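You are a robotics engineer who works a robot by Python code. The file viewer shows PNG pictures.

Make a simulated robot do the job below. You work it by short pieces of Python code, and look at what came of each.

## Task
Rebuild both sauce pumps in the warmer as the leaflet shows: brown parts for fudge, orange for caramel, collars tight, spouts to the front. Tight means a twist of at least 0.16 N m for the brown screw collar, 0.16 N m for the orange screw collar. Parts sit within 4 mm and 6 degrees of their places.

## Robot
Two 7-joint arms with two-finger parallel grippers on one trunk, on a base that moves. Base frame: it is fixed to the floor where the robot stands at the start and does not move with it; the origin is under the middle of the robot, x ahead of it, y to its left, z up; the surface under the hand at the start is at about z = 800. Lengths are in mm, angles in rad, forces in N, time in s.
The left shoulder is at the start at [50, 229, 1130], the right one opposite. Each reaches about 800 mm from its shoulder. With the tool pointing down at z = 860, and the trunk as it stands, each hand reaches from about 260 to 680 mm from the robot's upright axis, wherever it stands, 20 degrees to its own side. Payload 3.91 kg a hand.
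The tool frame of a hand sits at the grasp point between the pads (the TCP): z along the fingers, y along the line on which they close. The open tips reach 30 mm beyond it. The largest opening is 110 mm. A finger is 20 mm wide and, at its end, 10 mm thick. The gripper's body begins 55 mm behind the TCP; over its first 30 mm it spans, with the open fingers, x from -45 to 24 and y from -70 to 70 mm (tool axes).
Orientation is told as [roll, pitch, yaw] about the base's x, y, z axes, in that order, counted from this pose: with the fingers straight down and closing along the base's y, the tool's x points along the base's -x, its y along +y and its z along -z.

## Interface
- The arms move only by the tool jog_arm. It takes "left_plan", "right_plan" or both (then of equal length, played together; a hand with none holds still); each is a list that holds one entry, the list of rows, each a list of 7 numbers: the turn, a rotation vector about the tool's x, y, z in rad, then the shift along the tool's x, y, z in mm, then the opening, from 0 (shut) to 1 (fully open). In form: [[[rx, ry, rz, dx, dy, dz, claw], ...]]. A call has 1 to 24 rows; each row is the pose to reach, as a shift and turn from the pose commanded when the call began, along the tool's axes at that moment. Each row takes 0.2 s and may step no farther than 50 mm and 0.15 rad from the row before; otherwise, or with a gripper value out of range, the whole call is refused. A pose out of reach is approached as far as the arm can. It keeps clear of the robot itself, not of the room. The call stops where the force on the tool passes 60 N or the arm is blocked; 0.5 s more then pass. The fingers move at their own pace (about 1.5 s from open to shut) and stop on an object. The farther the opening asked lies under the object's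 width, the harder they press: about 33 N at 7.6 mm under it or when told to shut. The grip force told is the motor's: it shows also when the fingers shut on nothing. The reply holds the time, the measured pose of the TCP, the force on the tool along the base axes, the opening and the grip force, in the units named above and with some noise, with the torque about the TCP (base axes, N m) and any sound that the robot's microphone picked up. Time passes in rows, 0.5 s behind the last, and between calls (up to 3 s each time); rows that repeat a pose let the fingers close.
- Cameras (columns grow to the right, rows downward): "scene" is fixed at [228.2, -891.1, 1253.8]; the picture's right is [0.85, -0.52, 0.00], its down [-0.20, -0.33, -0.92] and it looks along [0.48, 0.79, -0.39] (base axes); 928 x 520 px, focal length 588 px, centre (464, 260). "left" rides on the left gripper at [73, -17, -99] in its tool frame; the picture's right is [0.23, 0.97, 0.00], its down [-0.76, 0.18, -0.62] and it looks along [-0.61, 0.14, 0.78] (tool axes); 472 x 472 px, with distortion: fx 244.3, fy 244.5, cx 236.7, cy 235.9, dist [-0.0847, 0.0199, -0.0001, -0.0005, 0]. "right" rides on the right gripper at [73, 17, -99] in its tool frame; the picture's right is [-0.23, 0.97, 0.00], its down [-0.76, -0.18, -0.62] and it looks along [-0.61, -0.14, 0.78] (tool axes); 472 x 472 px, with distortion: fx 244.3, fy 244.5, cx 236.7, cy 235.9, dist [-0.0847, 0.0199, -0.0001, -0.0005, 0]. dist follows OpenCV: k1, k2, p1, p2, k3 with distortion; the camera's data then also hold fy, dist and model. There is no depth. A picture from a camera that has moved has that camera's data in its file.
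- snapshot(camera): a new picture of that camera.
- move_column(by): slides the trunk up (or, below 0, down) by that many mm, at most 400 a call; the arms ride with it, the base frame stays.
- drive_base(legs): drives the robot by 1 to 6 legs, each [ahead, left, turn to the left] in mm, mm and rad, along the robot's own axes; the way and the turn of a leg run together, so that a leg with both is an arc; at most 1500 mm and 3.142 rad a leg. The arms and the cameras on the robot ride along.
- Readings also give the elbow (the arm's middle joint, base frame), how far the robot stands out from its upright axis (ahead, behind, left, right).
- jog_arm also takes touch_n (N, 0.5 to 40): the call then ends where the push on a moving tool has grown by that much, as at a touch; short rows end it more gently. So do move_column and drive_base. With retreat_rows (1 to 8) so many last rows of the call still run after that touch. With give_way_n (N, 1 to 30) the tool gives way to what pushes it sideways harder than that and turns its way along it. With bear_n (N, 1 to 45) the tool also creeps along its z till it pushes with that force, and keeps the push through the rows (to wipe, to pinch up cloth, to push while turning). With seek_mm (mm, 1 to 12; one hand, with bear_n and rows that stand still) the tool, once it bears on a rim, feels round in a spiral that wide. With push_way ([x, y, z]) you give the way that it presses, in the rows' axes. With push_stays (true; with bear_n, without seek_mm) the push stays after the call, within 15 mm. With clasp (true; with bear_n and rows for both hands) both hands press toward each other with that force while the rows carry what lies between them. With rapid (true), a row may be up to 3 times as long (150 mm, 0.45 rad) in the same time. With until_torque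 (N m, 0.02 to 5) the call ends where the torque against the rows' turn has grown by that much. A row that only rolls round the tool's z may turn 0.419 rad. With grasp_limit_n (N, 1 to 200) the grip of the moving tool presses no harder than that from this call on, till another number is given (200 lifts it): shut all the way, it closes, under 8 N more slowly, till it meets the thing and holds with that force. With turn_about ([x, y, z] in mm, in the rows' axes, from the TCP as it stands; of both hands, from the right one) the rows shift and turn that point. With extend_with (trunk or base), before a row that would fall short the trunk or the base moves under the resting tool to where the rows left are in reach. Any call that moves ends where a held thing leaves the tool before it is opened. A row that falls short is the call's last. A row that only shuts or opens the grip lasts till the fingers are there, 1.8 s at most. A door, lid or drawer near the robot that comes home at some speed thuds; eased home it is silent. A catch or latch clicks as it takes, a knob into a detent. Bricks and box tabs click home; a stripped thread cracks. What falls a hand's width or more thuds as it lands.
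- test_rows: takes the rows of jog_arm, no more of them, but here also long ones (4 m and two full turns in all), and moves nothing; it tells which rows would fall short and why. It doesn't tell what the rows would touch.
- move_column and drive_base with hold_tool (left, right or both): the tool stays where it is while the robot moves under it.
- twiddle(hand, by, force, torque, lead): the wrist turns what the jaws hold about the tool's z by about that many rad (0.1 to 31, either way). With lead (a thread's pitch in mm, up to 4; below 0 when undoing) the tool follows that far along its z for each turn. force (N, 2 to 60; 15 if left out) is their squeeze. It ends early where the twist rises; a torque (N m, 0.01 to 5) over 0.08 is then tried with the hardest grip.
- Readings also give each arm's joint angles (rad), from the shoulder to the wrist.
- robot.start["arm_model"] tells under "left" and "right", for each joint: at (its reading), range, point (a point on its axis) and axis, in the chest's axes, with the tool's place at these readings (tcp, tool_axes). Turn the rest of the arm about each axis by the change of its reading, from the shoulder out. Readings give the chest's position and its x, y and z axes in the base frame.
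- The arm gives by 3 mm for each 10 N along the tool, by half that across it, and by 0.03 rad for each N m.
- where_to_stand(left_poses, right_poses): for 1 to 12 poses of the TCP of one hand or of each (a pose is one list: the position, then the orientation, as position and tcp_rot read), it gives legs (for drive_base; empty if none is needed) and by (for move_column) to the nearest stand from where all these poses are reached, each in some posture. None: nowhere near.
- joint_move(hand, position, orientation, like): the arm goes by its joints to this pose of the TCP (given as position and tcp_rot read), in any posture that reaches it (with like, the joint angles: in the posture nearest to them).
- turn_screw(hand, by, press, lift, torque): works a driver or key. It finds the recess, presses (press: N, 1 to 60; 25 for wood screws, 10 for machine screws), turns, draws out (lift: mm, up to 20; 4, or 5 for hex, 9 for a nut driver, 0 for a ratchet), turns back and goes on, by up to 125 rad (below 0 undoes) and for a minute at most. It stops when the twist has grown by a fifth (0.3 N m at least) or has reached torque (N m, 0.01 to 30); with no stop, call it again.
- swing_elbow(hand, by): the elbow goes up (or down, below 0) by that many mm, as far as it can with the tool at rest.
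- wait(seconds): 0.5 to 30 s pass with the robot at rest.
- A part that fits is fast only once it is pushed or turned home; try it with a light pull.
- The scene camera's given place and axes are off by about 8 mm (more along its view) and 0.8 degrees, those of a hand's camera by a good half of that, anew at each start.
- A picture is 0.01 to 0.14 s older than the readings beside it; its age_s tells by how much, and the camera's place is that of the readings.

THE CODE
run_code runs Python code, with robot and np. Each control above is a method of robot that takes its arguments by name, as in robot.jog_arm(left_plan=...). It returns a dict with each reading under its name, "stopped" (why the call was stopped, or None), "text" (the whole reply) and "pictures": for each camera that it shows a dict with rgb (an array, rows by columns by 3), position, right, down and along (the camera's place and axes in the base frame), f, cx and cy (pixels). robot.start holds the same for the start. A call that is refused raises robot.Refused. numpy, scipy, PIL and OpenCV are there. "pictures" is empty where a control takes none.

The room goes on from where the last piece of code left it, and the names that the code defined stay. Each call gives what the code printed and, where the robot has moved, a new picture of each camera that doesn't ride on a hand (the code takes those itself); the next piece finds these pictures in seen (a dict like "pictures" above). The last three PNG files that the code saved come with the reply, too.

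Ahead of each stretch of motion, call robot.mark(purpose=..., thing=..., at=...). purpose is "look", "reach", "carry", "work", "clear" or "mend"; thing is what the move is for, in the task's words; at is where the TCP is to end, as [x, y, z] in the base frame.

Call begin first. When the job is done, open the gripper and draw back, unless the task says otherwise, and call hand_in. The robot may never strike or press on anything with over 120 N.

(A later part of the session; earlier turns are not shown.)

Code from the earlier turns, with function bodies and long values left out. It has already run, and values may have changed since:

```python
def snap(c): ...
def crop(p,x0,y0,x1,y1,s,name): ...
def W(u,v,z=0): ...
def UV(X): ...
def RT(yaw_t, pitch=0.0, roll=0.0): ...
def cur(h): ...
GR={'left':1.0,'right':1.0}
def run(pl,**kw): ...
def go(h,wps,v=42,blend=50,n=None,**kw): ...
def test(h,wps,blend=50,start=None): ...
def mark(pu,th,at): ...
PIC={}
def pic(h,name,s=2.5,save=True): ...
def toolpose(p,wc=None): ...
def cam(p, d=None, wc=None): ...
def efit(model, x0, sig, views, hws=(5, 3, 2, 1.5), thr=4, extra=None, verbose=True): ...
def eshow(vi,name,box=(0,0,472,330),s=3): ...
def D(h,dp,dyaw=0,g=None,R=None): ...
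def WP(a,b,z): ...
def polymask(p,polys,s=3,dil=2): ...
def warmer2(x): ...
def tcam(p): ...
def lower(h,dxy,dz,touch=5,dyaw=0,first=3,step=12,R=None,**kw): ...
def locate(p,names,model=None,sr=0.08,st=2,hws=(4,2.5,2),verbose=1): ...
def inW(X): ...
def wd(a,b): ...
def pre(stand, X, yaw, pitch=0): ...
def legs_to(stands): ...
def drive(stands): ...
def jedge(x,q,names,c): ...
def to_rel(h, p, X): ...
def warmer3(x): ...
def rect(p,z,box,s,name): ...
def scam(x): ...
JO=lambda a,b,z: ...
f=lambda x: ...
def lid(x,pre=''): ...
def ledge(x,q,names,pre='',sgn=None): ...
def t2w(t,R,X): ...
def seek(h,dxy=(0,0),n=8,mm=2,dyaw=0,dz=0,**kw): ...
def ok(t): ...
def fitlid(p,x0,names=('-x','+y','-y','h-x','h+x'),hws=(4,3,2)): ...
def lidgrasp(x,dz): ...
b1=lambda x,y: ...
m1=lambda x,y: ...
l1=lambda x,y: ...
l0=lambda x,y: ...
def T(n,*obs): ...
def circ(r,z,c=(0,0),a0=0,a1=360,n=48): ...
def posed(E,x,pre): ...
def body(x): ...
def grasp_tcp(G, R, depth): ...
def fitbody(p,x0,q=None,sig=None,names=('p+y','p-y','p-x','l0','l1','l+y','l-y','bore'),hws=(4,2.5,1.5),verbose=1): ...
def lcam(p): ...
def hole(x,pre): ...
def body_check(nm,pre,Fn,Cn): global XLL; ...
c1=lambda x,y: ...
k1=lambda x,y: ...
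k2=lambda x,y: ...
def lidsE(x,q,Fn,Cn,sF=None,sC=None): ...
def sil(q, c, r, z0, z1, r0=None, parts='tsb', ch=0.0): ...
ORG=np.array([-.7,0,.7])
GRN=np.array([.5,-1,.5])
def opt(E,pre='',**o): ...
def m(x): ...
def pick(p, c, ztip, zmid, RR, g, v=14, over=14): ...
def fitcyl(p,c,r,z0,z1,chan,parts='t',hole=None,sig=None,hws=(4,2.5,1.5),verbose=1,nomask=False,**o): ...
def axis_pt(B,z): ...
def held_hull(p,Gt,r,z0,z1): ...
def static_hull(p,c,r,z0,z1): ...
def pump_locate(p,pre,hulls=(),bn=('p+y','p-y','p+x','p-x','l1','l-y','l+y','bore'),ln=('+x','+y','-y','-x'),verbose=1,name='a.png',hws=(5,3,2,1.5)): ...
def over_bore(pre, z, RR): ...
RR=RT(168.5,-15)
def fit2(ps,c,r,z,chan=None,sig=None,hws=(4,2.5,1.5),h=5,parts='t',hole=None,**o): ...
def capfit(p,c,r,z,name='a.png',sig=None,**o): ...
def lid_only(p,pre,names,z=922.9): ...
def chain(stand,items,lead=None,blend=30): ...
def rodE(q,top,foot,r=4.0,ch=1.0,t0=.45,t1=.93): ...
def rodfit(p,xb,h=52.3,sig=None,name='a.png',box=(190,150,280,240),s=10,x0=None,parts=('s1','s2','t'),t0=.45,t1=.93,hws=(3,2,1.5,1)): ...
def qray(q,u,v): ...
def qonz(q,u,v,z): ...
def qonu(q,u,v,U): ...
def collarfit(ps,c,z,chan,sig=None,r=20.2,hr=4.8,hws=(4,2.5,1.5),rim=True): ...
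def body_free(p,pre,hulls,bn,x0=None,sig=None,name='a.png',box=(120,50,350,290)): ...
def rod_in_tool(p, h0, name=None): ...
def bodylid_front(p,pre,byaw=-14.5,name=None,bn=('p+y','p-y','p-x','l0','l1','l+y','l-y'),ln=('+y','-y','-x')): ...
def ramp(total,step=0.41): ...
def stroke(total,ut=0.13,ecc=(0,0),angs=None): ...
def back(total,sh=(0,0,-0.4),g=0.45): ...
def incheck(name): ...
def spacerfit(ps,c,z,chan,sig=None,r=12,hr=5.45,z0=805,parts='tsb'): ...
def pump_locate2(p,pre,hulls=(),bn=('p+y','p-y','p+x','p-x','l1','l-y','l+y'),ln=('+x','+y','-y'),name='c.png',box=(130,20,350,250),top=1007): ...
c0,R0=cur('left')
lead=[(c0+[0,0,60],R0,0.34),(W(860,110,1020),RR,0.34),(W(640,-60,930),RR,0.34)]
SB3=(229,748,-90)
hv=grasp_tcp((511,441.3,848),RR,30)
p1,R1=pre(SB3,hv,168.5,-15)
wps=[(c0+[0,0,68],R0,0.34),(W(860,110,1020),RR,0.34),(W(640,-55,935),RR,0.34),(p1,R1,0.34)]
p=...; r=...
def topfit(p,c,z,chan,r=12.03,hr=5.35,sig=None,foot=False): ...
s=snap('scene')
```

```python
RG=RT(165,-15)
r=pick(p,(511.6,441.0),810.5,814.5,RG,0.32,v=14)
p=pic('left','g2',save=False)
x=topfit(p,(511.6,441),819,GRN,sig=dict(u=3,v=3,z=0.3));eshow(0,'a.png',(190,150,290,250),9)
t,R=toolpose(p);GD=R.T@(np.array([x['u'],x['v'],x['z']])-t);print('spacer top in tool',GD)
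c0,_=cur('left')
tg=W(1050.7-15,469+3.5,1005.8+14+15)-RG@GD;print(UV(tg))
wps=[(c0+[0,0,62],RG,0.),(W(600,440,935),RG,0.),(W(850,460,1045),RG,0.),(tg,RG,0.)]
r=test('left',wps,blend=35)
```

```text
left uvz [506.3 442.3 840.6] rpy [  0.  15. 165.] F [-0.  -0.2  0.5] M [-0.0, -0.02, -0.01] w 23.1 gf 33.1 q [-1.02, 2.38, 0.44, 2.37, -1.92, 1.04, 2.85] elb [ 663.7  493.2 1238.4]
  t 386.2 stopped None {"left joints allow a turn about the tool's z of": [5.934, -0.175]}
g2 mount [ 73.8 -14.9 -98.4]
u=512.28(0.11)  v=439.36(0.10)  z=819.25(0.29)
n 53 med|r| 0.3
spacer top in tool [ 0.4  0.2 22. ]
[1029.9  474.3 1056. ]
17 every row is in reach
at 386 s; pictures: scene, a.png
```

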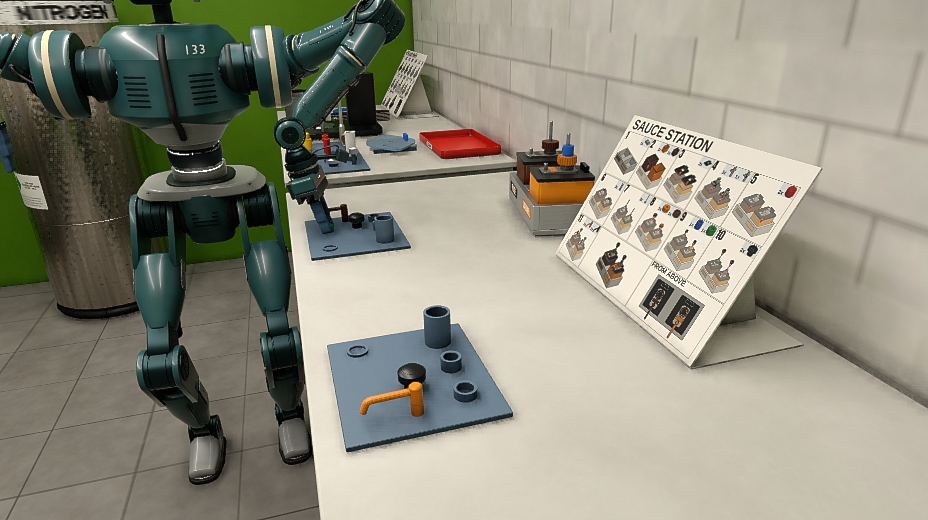

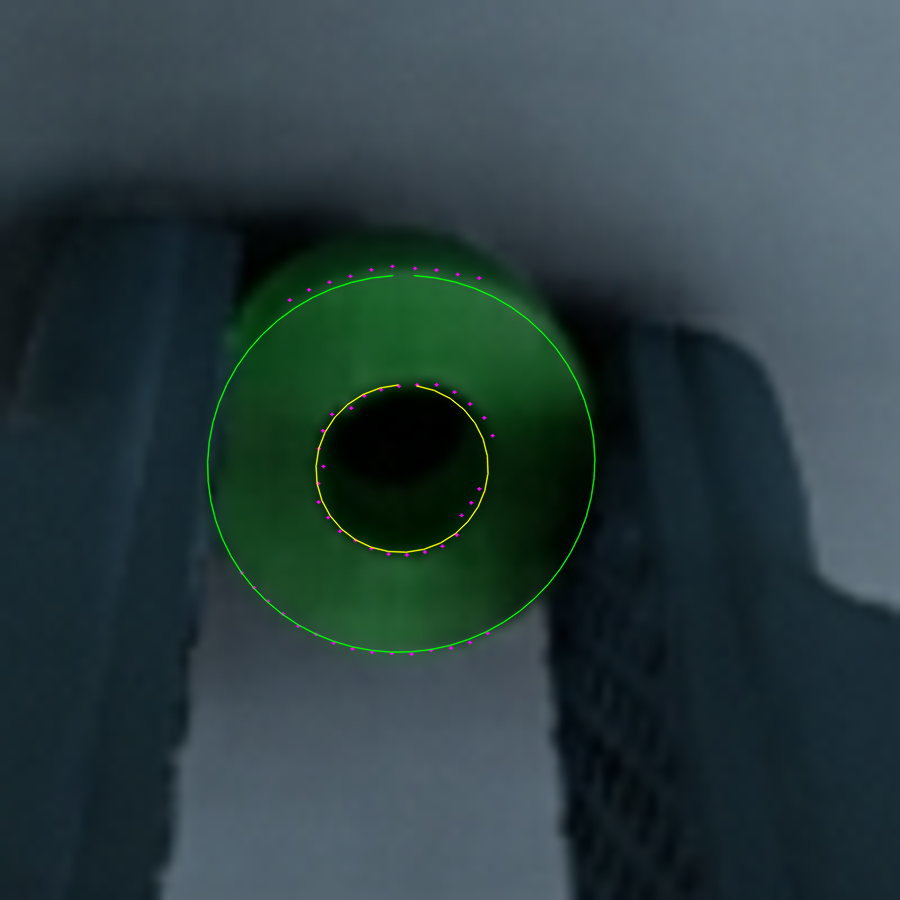

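```python
mark('carry','green spacer',W(1045,470,993))
r=go('left',wps,blend=35)
p=pic('left','g3',save=False)
xb=pump_locate2(p,'F',[held_hull(p,GD,12.5,-14,0)])
rF=rodfit(p,xb,h=52.5,box=(180,110,290,220),s=8,t0=.5)
t,R=toolpose(p);c=t+R@GD
rod=np.array([xb['bu']+rF['du'],xb['bv']+rF['dv'],xb['bz']+23.5+52.5]);print(c,rod-c+[0,0,14])
```

```text
left uvz [1029.3  473.9 1056.3] rpy [  0.1  15.1 165.1] F [-0.3  0.3 -0.3] M [0.02, 0.0, 0.0] w 23.1 gf 33.1 q [0.05, 1.88, -0.29, 0.83, -1.32, 1.38, 0.53] elb [ 754.6  686.8 1219.5]
  t 390.1 stopped None {"left joints allow a turn about the tool's z of": [3.491, -2.443]}
g3 mount [ 71.9 -16.6 -96.7]
bu=1050.89(0.28)  bv=468.28(0.49)  bz=929.01(0.41)  byaw=-12.30(0.86)  lu=1039.34(0.09)  lv=470.79(0.08)  lz=922.50(0.36)  lyaw=-12.34(0.13)
n 79 med|r| 0.12
du=1.17(0.15)  dv=0.61(0.12)  fu=-0.27(0.62)  fv=-0.20(0.46)  r=3.32(0.08)
n 43 med|r| 0.2
[1034.8  472.1 1033.9] [ 17.3  -3.2 -14.8]
at 390 s; pictures: scene, c.png, a.png
```

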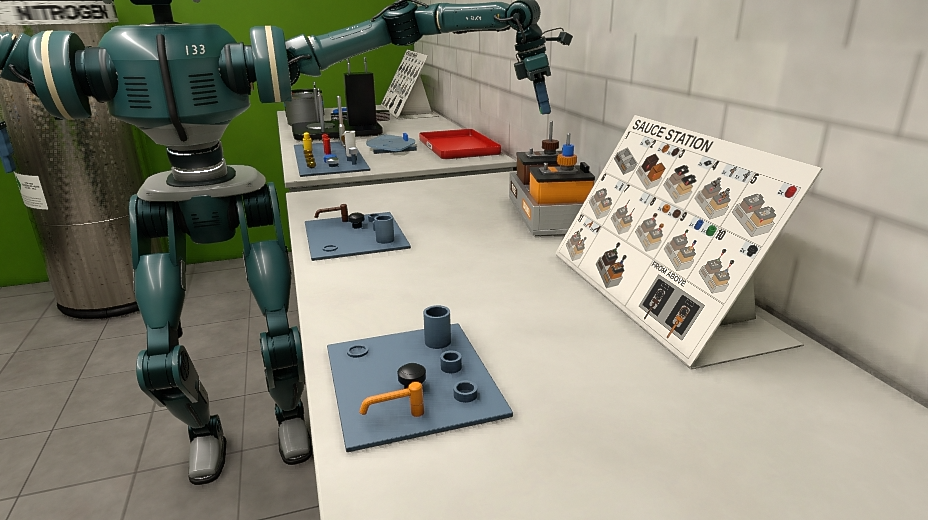

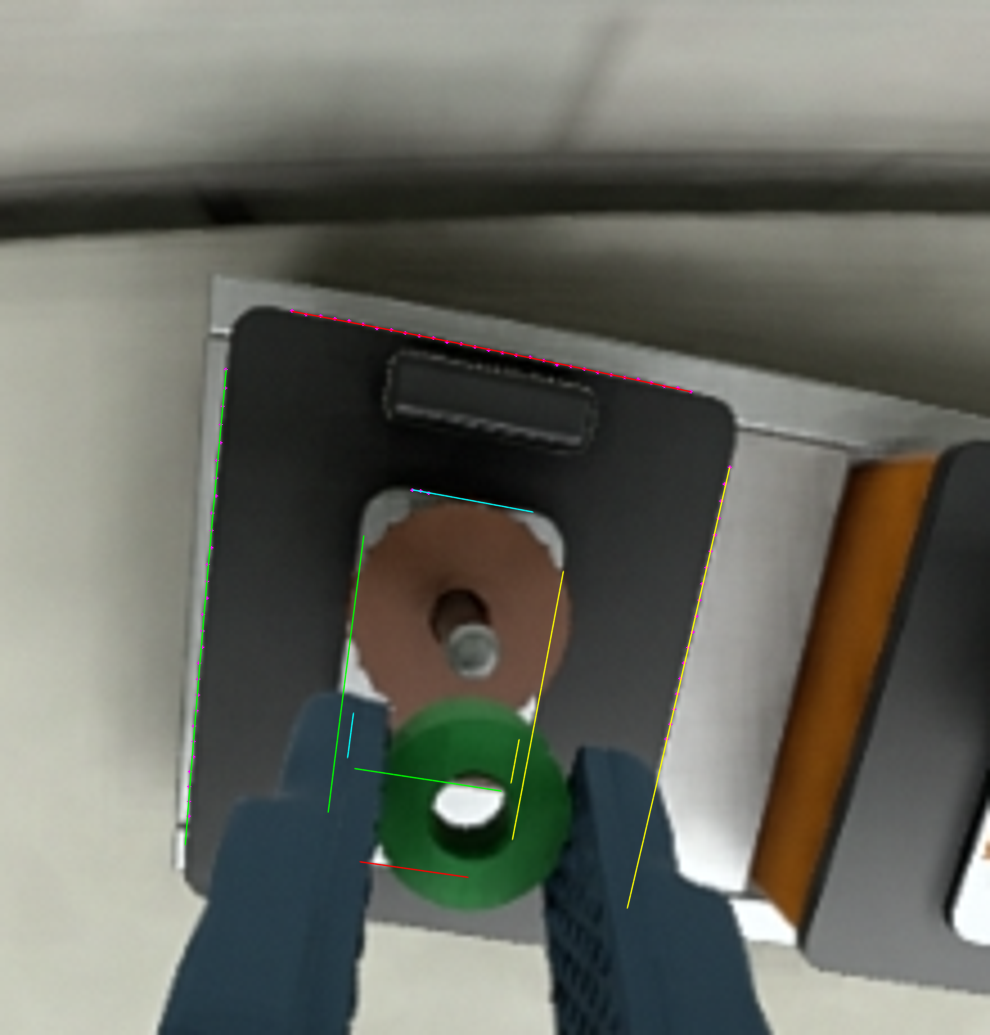

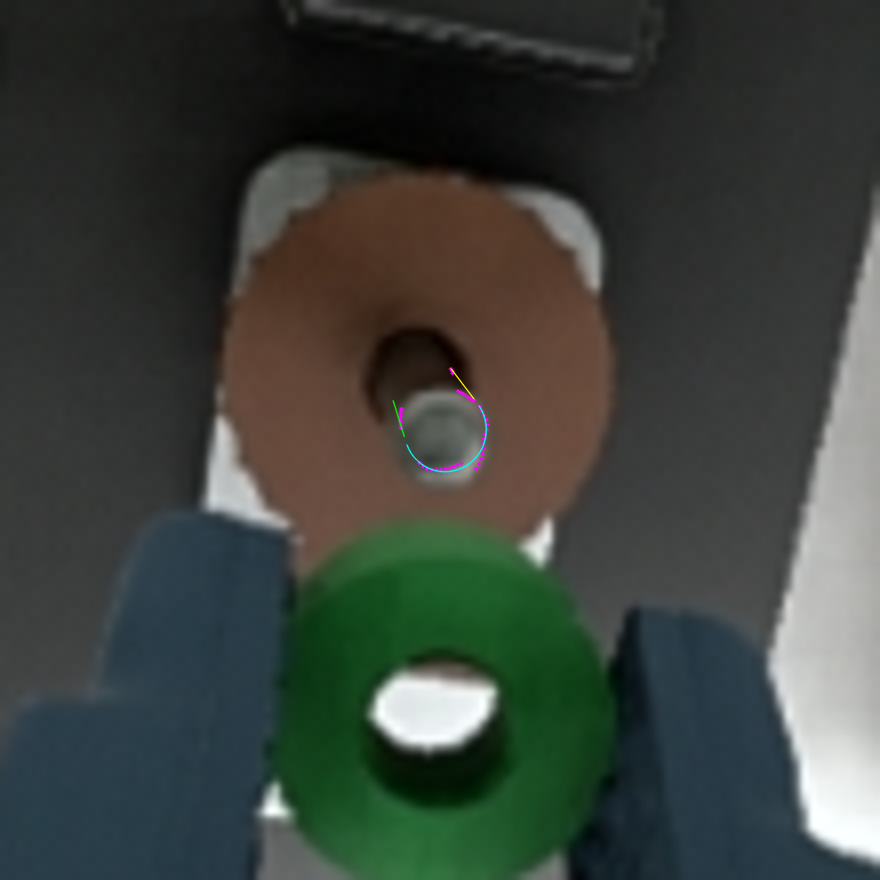

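```python
def tipfit(p,c,z,chan,pol=0,name='a.png',box=(205,135,265,195)):
    p.pop('mask',None);q=cam(p)
    m=lambda x:[(q,{'t':(circ(4.0,z-1,(x['u'],x['v']),n=40),dict(chan=chan,pol=pol,thr=2))})]
    x=efit(m,dict(u=c[0],v=c[1]),dict(u=2,v=2),[p],hws=(2,1.5,1))
    if name: eshow(0,name,box,14)
    return np.array([x['u'],x['v'],z])
z=xb['bz']+76
c1=qonz(cam(p),235.1,164.6,z-1);print(c1)
rod=tipfit(p,c1,z,ORG);print(rod,rod[:2]-[xb['bu'],xb['bv']],rod-c+[0,0,14])
```

```text
[1051.5  469.3 1004. ]
Traceback (most recent call last):
  File "code172", line 9, in <module>
    rod=tipfit(p,c1,z,ORG);print(rod,rod[:2]-[xb['bu'],xb['bv']],rod-c+[0,0,14])
  File "code172", line 4, in tipfit
    x=efit(m,dict(u=c[0],v=c[1]),dict(u=2,v=2),[p],hws=(2,1.5,1))
  File "code26", line 59, in efit
    s=least_squares(res,[x[k] for k in keys],max_nfev=25); x.update(zip(keys,s.x))
  File "code26", line 57, in res
    r=np.concatenate(out); r=np.sign(r)*np.sqrt(np.log1p(r*r))
ValueError: need at least one array to concatenate
at 390 s; pictures: none, as the robot has not moved
```

```python
rod=tipfit(p,c1,z,-ORG);print(rod,rod[:2]-[xb['bu'],xb['bv']])
if np.linalg.norm(rod[:2]-c1[:2])<0.8:
    d=rod-c+[0,0,14];print(d);c0,_=cur('left')
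    ps=[(c0+W(d[0]*0.7,d[1]*0.7,-3),RG,0.),(c0+W(d[0],d[1],-8),RG,0.)]+[(c0+W(d[0],d[1],-z),RG,0.) for z in (19,34,49,64.5)]
    r=run({'left':ps},touch_n=3)
    p=pic('left','g4',save=False)
    xb=pump_locate2(p,'F',[held_hull(p,GD,12.5,-14,0)],box=(110,60,360,290))
    t,R=toolpose(p);c=t+R@GD;print(c,'spacer foot above plate',c[2]-14-xb['bz'],c[:2]-[xb['bu'],xb['bv']])
```

```text
u=1051.42(0.07)  v=469.31(0.08)
n 40 med|r| 0.11
[1051.4  469.3 1005. ] [0.5 1. ]
[ 16.6  -2.8 -14.8]
left uvz [1044.6  472.2  990.8] rpy [ -0.1  15.1 165. ] F [-0.5 -0.5  0.1] M [-0.02, -0.06, -0.03] w 23.1 gf 33.8 q [-0.13, 1.78, -0.21, 0.75, -1.31, 1.26, 0.49] elb [ 763.4  670.  1188. ]
  t 393.5 stopped None {"left joints allow a turn about the tool's z of": [3.491, -2.443]}
g4 mount [ 74.8 -17.1 -97.1]
bu=1051.21(0.13)  bv=468.56(0.41)  bz=929.01(0.23)  byaw=-12.68(0.47)  lu=1039.77(0.06)  lv=470.72(0.09)  lz=922.56(0.20)  lyaw=-12.44(0.12)
n 101 med|r| 0.11
[1051.5  470.1  968.9] spacer foot above plate 25.93773493487174 [0.3 1.6]
at 393 s; pictures: scene, a.png, c.png
```

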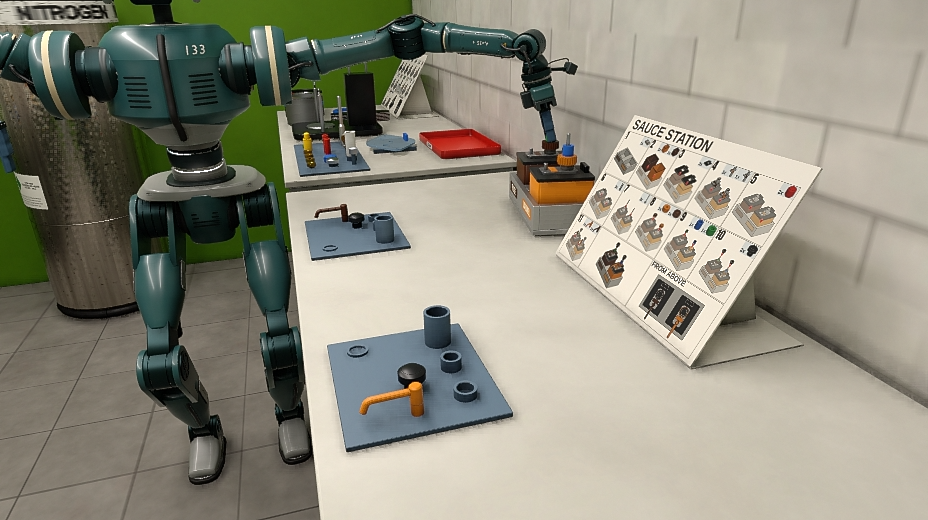

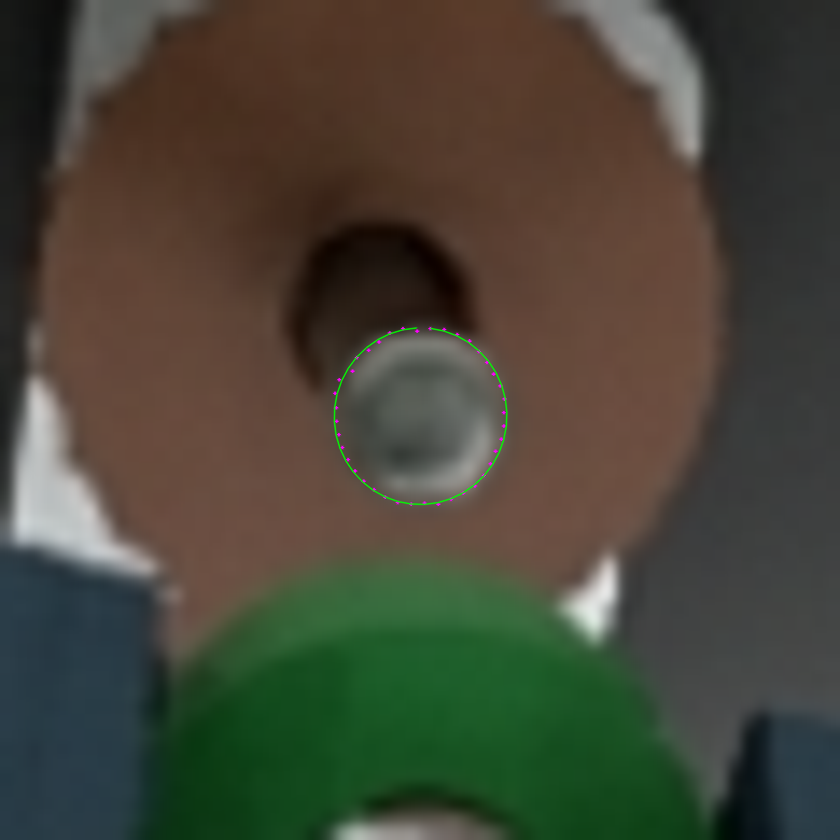

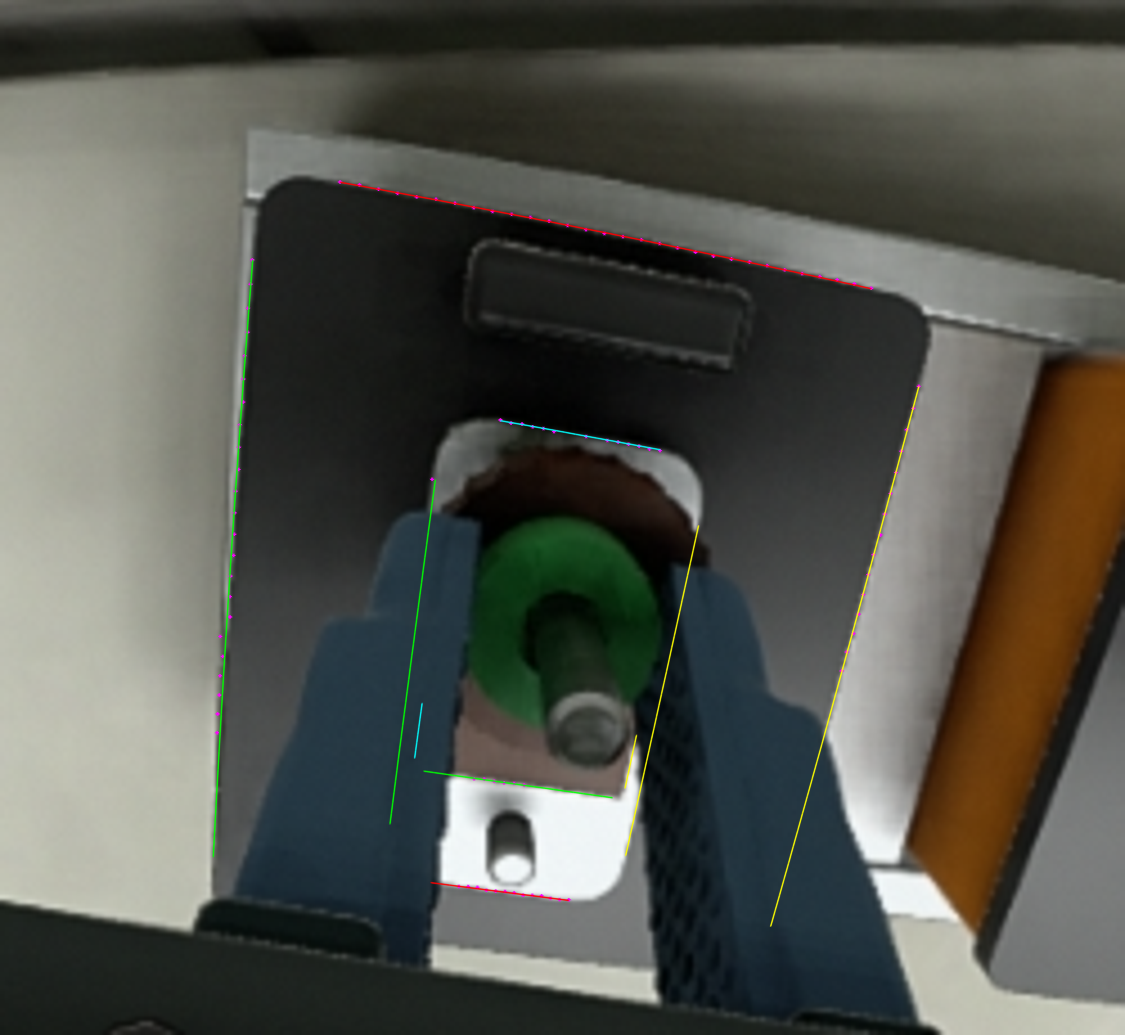

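```python
c0,R0=cur('left');mark('clear','green spacer',c0+[0,0,62])
r=run({'left':[(c0,R0,0.36)]})
p=pic('left','g5',save=False)
x=topfit(p,c[:2],c[2],GRN,sig=dict(u=2,v=2,z=3));eshow(0,'a.png',(185,150,295,250),8)
print('spacer top above plate',x['z']-xb['bz'])
def knobE(q,x):
    c=(x['u'],x['v'])
    E=sil(q,c,x['r'],x['z0'],x['z1'],parts='tsb')
    out={k:(v,dict(pol=1)) for k,v in E.items()}
    return out
def knobfit(ps,c,sig,z0=820,z1=827,r=18):
    for p in ps: p.pop('mask',None)
    def m(x):
        o=[]
        for i,p in enumerate(ps):
            d=np.array([x.get(f'a{i}',0),x.get(f'b{i}',0),0]);q=cam(p,d);o.append((q,knobE(q,x)))
        return o
    x0=dict(u=c[0],v=c[1],z0=z0,z1=z1,r=r);sg=dict(sig)
    for i in range(1,len(ps)): x0[f'a{i}']=0;x0[f'b{i}']=0;sg[f'a{i}']=0.7;sg[f'b{i}']=0.7
    return efit(m,x0,sg,ps,hws=(5,3,2,1.5))
xk=knobfit([PIC['g1'],PIC['k1_'],PIC['v7']],(576.7,447.2),dict(u=3,v=3,z0=4,z1=4,r=1))
eshow(1,'b.png',(30,45,140,155),8);eshow(2,'c.png',(85,150,190,250),8)
```

```text
left uvz [1044.7  472.2  990.7] rpy [ -0.1  15.1 165. ] F [ 0.6 -0.3  0.4] M [-0.01, 0.01, 0.02] w 39.7 gf 0.1 q [-0.13, 1.78, -0.2, 0.75, -1.3, 1.26, 0.49] elb [ 763.4  670.  1188. ]
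  t 394.0 stopped None {'left_mean force': [-0.09, 0.01, -0.1], 'right_mean force': [0.16, -0.22, 0.31], "left joints allow a turn about the tool's z of": [3.491, -2.443]}
g5 mount [ 74.8 -17.1 -97.1]
u=1052.92(0.16)  v=469.59(0.06)  z=973.13(0.50)
n 62 med|r| 0.19
spacer top above plate 44.127239918452574
u=576.50(0.14)  v=445.58(0.05)  z0=823.31(0.78)  z1=832.42(0.69)  r=17.96(0.09)  a1=0.55(0.12)  b1=-0.17(0.42)  a2=1.20(0.32)  b2=-0.09(0.27)
n 229 med|r| 0.13
at 394 s; pictures: scene, a.png, b.png, c.png
```

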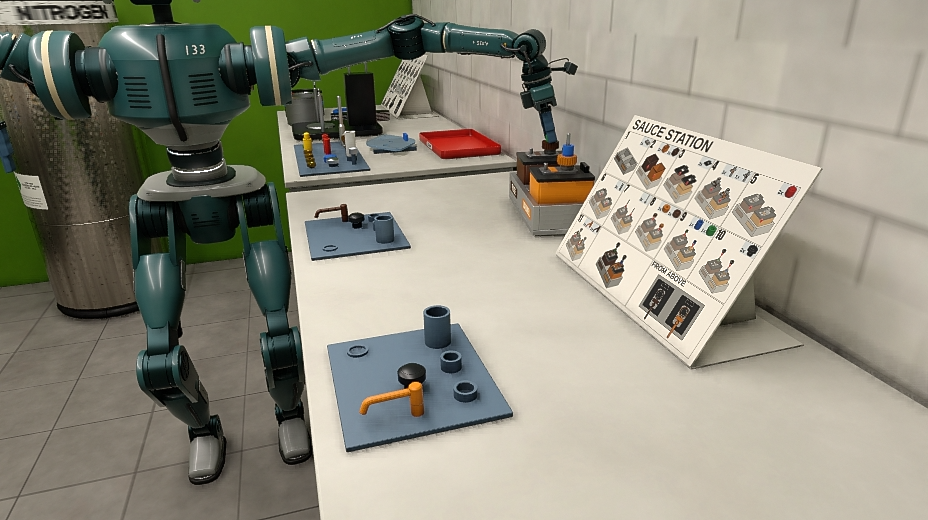

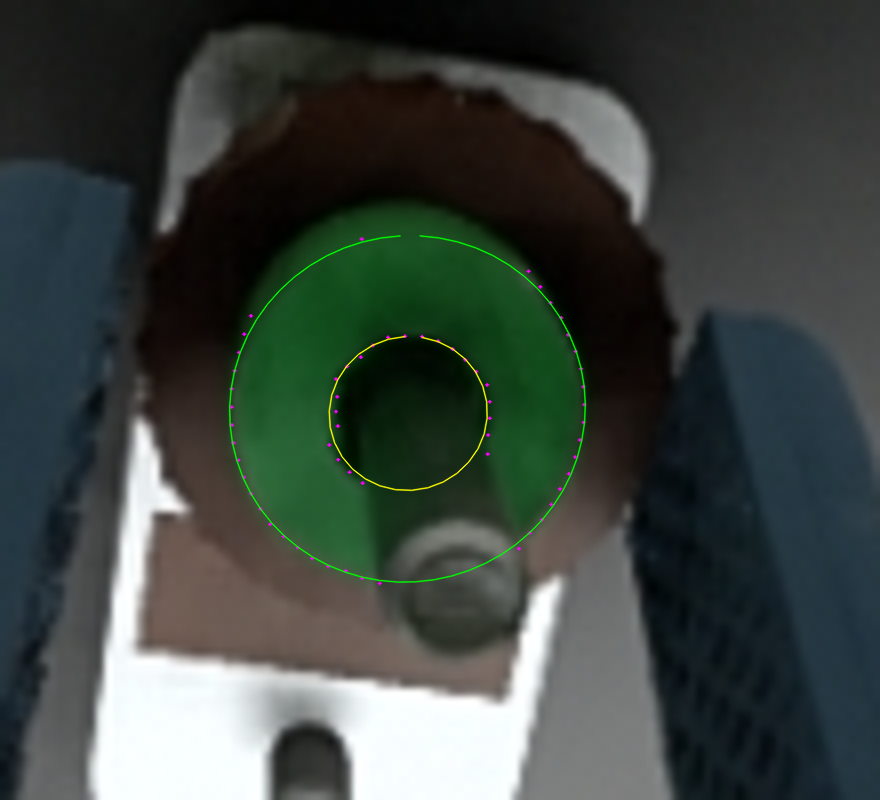

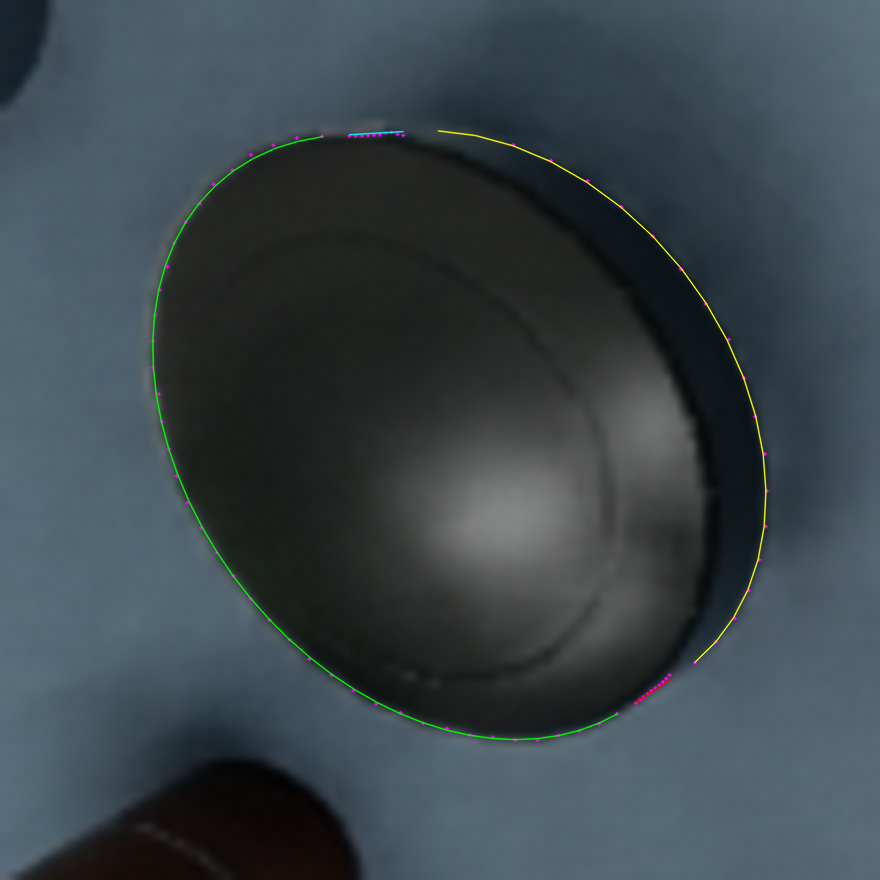

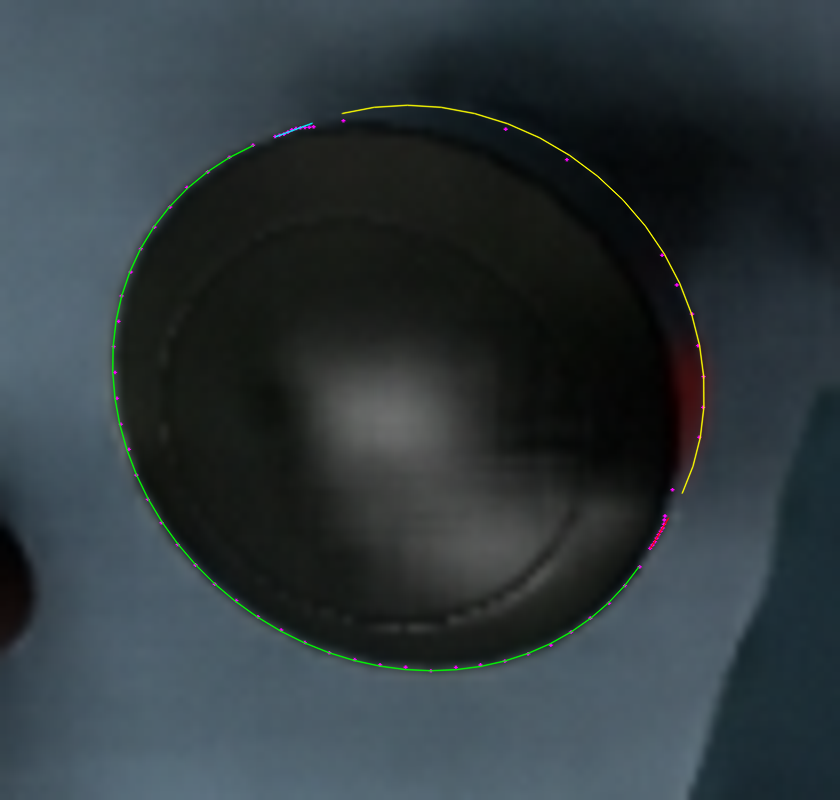

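```python
hv=W(*grasp_tcp((576.8,445.8,857),RG,30))
wps=[(c0+W(-10,2.7,62),RG,0.36),(W(850,460,1025),RG,0.42),(hv+[0,0,30],RG,0.46),(hv,RG,0.46)]
r=test('left',wps,blend=35)
if r['text'].startswith('every'):
    mark('reach','knob for the fudge pump',hv-[0,0,36])
    r=go('left',wps,blend=35)
    p=pic('left','n1',save=False)
    xk=knobfit([p],(576.8,445.8),dict(u=3,v=3),z0=823.3,z1=832.4,r=17.96)
    eshow(0,'a.png',(150,110,330,260),6)
```

```text
16 every row is in reach
left uvz [569.1 448.5 886.6] rpy [ -0.1  15.1 165. ] F [ 0.2 -0.  -0.6] M [-0.0, 0.02, 0.02] w 50.5 gf 0.1 q [-0.64, 2.04, 0.23, 2.42, -1.85, 1.19, 2.48] elb [ 732.3  594.5 1235.6]
  t 397.8 stopped None {"left joints allow a turn about the tool's z of": [5.585, -0.524]}
n1 mount [ 72.  -17.7 -97.8]
u=575.95(0.08)  v=445.91(0.06)
n 76 med|r| 0.14
at 398 s; pictures: scene, a.png
```

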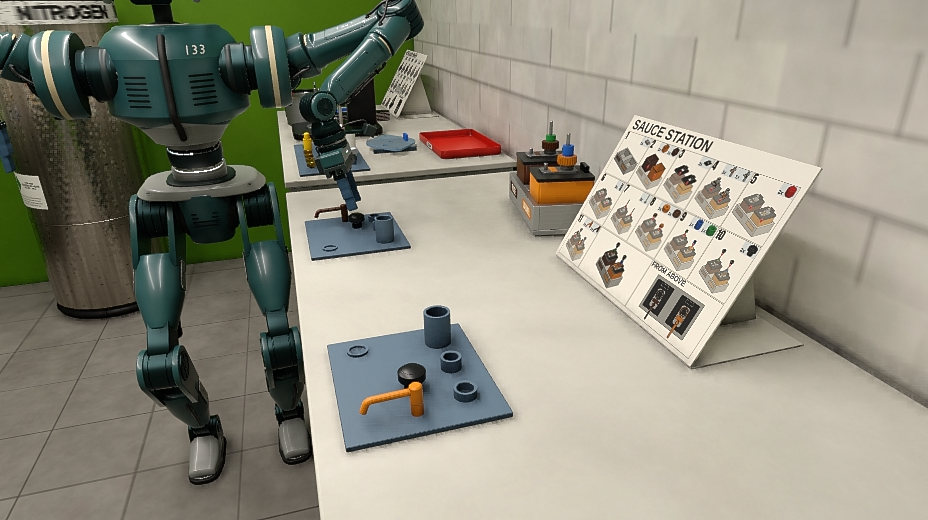

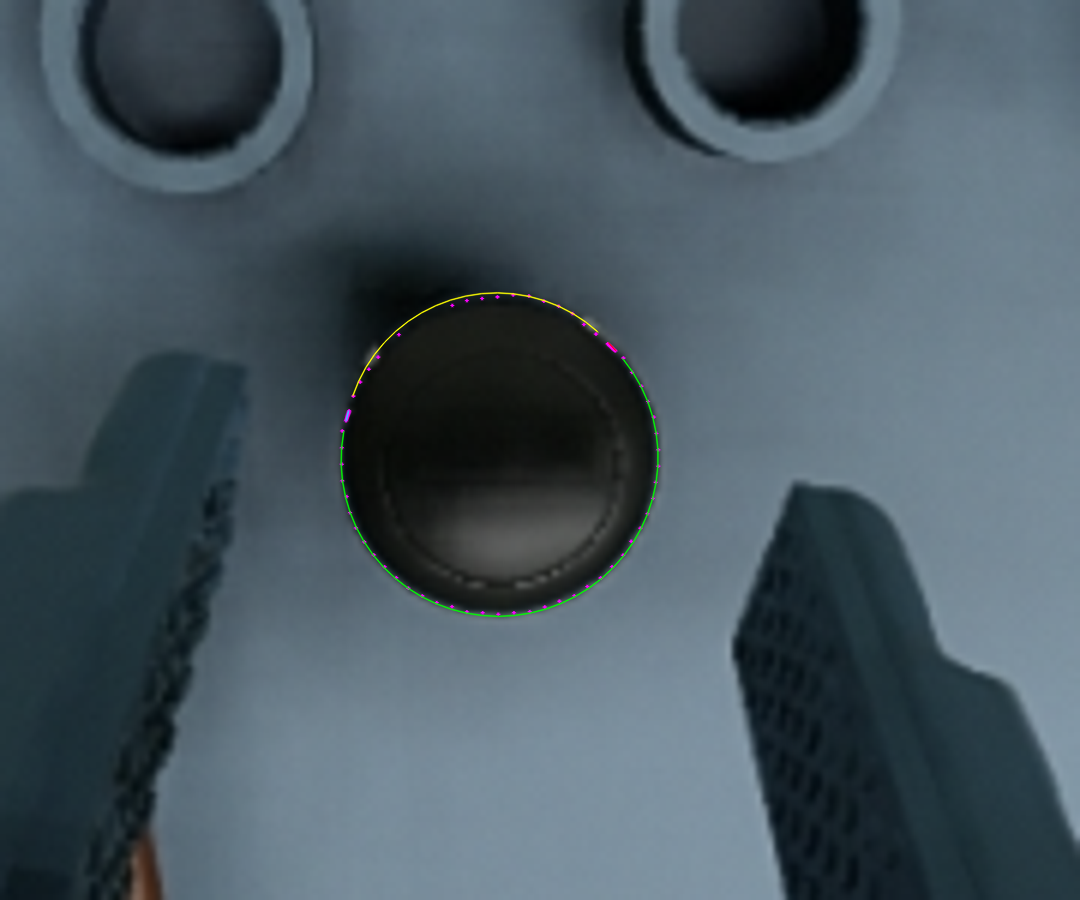

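```python
r=pick(p,(xk['u'],xk['v']),818,828,RG,0.44,v=14)
p=pic('left','n2',save=False)
xk=knobfit([p],(576,445.9),dict(u=3,v=3),z0=823.3,z1=832.4,r=17.96)
eshow(0,'a.png',(170,140,310,270),7)
t,R=toolpose(p);GK=R.T@(np.array([xk['u'],xk['v'],805])-t);print('knob foot in tool',GK)
c0,_=cur('left')
tg=W(1051.3-24,469+6,1005.5+15)-RG@GK;print(UV(tg))
wps=[(c0+[0,0,65],RG,0.),(W(850,465,1055),RG,0.),(tg,RG,0.)]
r=test('left',wps+[(tg+W(24,-6,-4),RG,0.)],blend=35)
```

```text
left uvz [572.  448.1 849.3] rpy [  0.   14.7 165.1] F [ 0.5 -0.2 -0.1] M [-0.01, -0.03, -0.01] w 34.2 gf 32.9 q [-0.81, 2.06, 0.25, 2.37, -1.97, 1.11, 2.54] elb [ 727.3  575.6 1219.8]
  t 399.7 stopped None {"left joints allow a turn about the tool's z of": [5.76, -0.524]}
n2 mount [ 74.2 -16.2 -98.1]
u=576.15(0.09)  v=446.35(0.10)
n 39 med|r| 0.32
knob foot in tool [-7.4  0.3 43.6]
[1023.4  476.4 1064.5]
16 every row is in reach
at 400 s; pictures: scene, a.png
```

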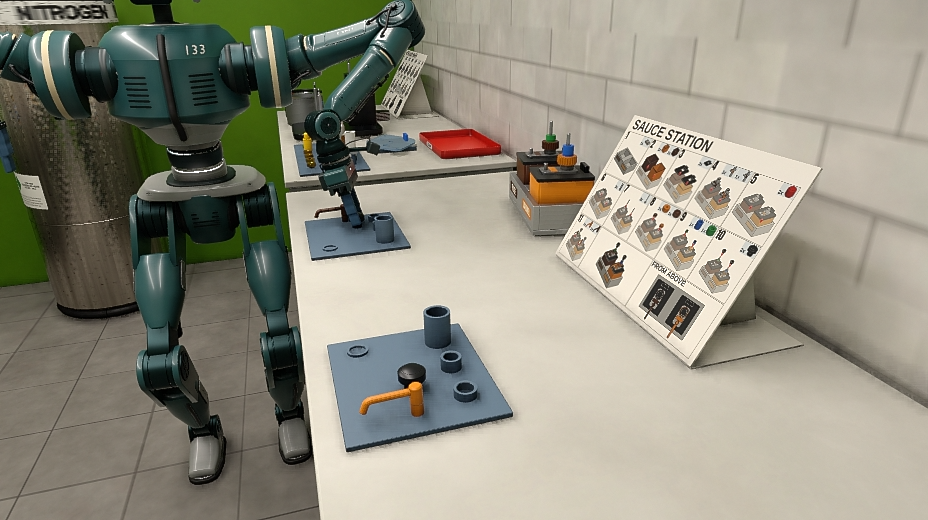

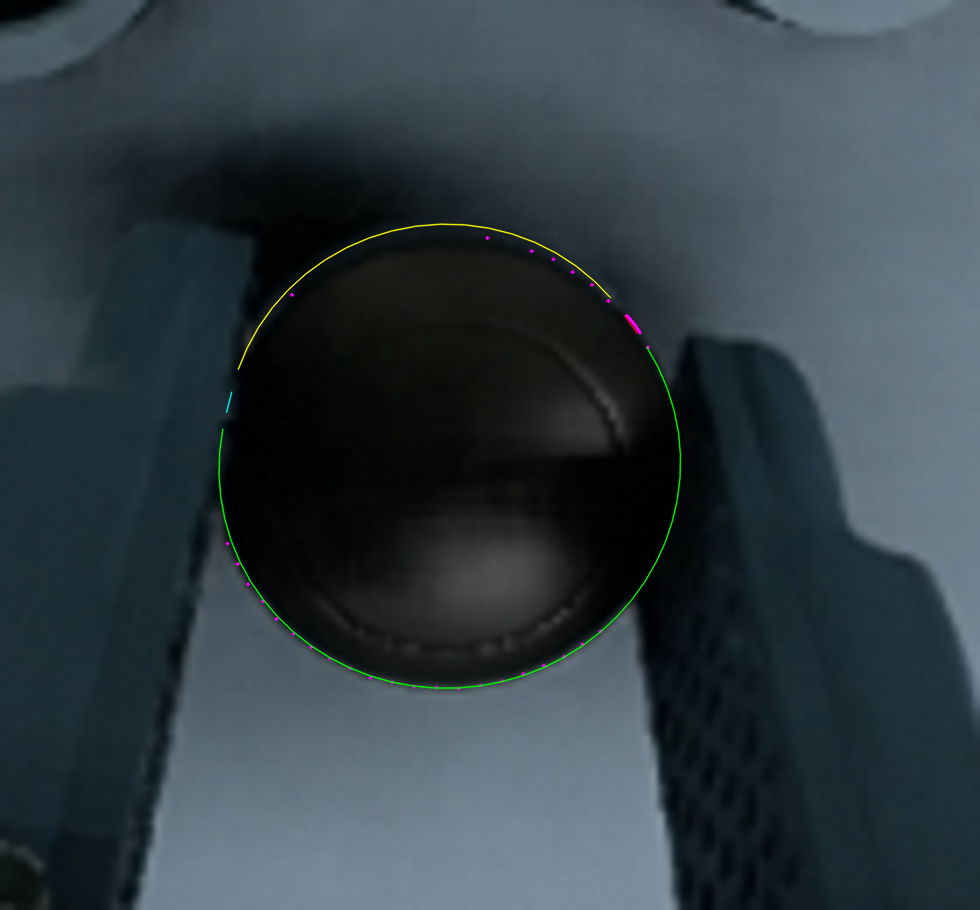

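```python
tg=W(1051.3-20,469+5,1005.5+15)-RG@GK
wps=[(c0+[0,0,65],RG,0.),(W(850,465,1055),RG,0.),(tg,RG,0.)]
mark('carry','knob for the fudge pump',W(1047,470,1036))
r=go('left',wps,blend=35)
p=pic('left','n3',save=False)
xb=pump_locate2(p,'F',[held_hull(p,GK,18.5,18,32)],box=(130,50,350,270))
t,R=toolpose(p);c=t+R@GK
rod=tipfit(p,(xb['bu']+0.5,xb['bv']+0.8),xb['bz']+76,-GRN,box=(200,125,270,195));print(c,rod,rod[:2]-[xb['bu'],xb['bv']],rod-c)
```

```text
left uvz [1028.2  472.9 1063.4] rpy [  0.1  15.1 164.9] F [-0.2 -0.5  0.4] M [-0.01, 0.05, -0.05] w 34.2 gf 33.1 q [0.03, 1.89, -0.27, 0.82, -1.31, 1.39, 0.52] elb [ 756.2  681.4 1227.8]
  t 403.4 stopped None {"left joints allow a turn about the tool's z of": [3.491, -2.443]}
n3 mount [ 73.5 -16.6 -96.6]
bu=1051.43(0.21)  bv=468.75(0.43)  bz=928.93(0.43)  byaw=-12.34(0.73)  lu=1039.84(0.09)  lv=471.01(0.09)  lz=922.42(0.38)  lyaw=-12.34(0.14)
n 77 med|r| 0.09
u=1052.00(0.08)  v=469.52(0.09)
n 38 med|r| 0.09
[1032.5  471.1 1018.4] [1052.   469.5 1004.9] [0.6 0.8] [ 19.5  -1.6 -13.4]
at 403 s; pictures: scene, c.png, a.png
```

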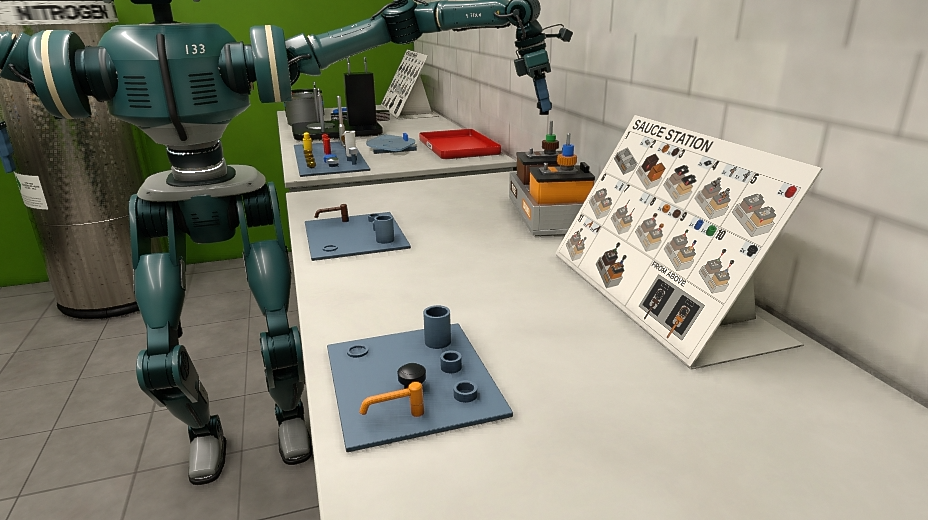

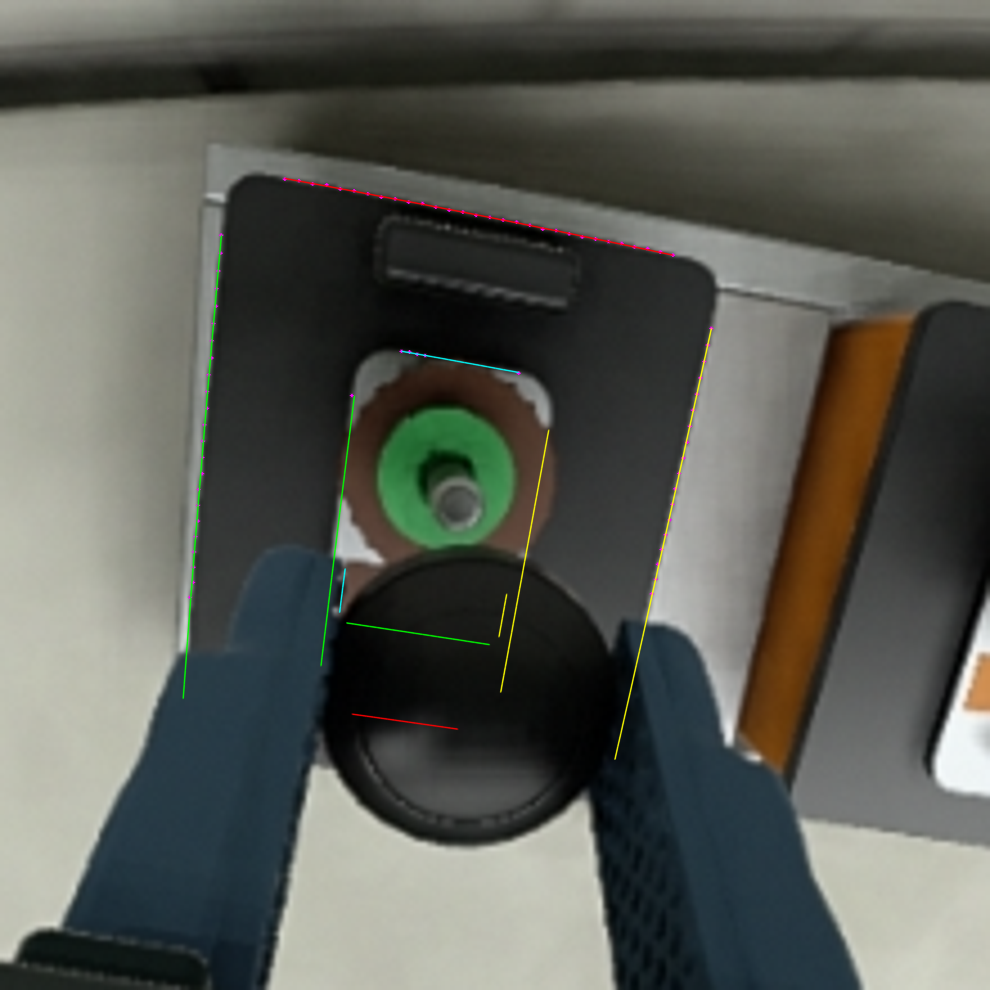

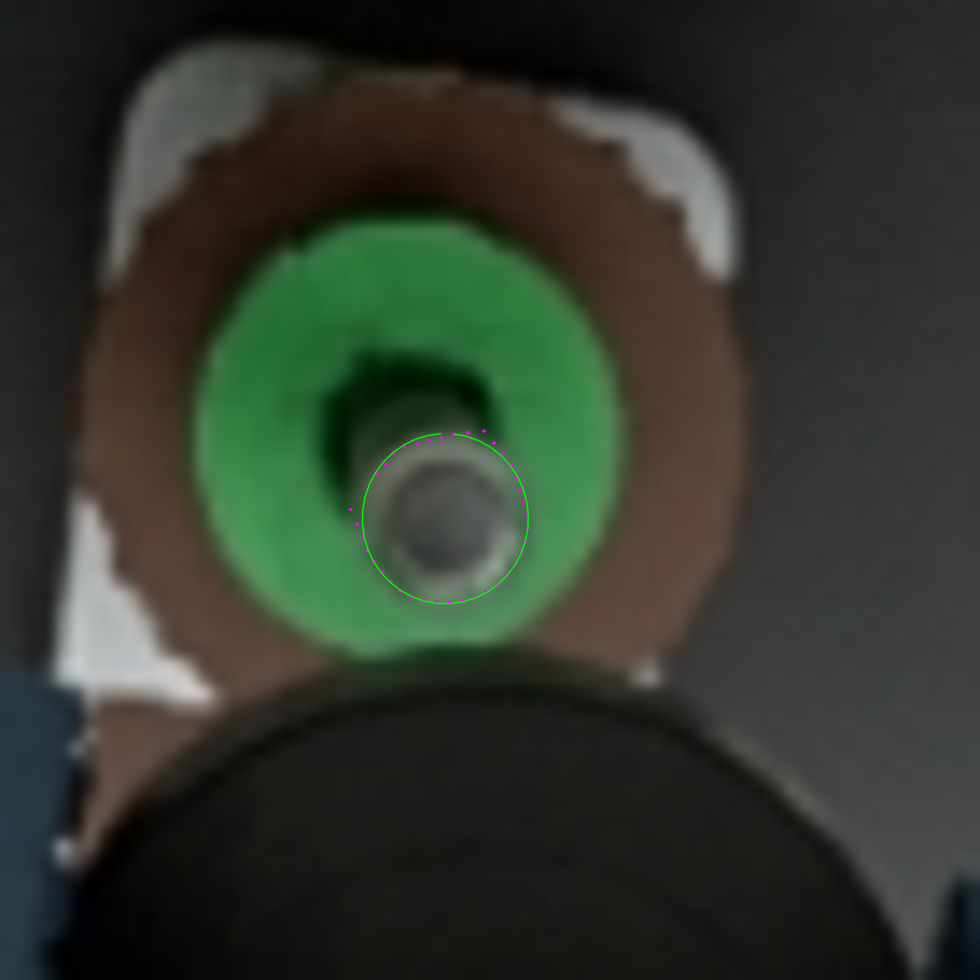

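```python
xk=knobfit([p],c[:2],dict(u=2,v=2),z0=c[2]+18.3,z1=c[2]+27.4,r=17.96)
cc=np.array([xk['u'],xk['v'],c[2]]);print(cc-c)
if np.linalg.norm(cc-c)<1.0:
    GK=R.T@((cc+c)/2-t);d=rod-(cc+c)/2;c0,_=cur('left')
    ps=[(c0+W(d[0]*0.7,d[1]*0.7,-3),RG,0.),(c0+W(d[0],d[1],-7),RG,0.)]+[(c0+W(d[0],d[1],-z),RG,0.) for z in (13,19,25,31)]
    r=run({'left':ps},touch_n=4)
    p=pic('left','n4',save=False)
    xb=pump_locate2(p,'F',[held_hull(p,GK,18.5,18,32)],box=(120,60,360,290))
    t,R=toolpose(p);c=t+R@GK;print(c,'knob foot below rod top',xb['bz']+76-c[2],c[:2]-[xb['bu'],xb['bv']])
    s=snap('scene');crop(s,515,90,595,180,9,'b.png')
```

```text
u=1032.70(0.07)  v=471.35(0.09)
n 46 med|r| 0.24
[0.2 0.3 0. ]
left uvz [1045.4  470.6 1035.9] rpy [  0.1  15.2 164.9] F [-1.   0.2  0.6] M [0.05, -0.04, 0.0] w 34.2 gf 32.8 q [-0.2, 1.85, -0.12, 0.69, -1.26, 1.34, 0.45] elb [ 756.   664.5 1209.5]
  t 405.9 stopped stopped in row 6 (left hand): the force on the tool changed by as much as was asked; the commanded pose now lies on the row's line, as far along as the tool got {"left joints allow a turn about the tool's z of": [3.316, -2.618], 'heard': 'snap', 'stopped in row 6 (left hand)': "the force on the tool changed by as much as was asked; the commanded pose now lies on the row's line, as far along as the tool got"}
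n4 mount [ 74.  -17.1 -97.2]
bu=1051.21(0.17)  bv=468.80(0.43)  bz=928.85(0.39)  byaw=-12.72(0.60)  lu=1039.78(0.08)  lv=471.03(0.11)  lz=922.36(0.35)  lyaw=-12.44(0.16)
n 70 med|r| 0.07
[1050.   469.2  991.2] knob foot below rod top 13.61734359479533 [-1.2  0.4]
at 406 s; pictures: scene, c.png, b.png
```

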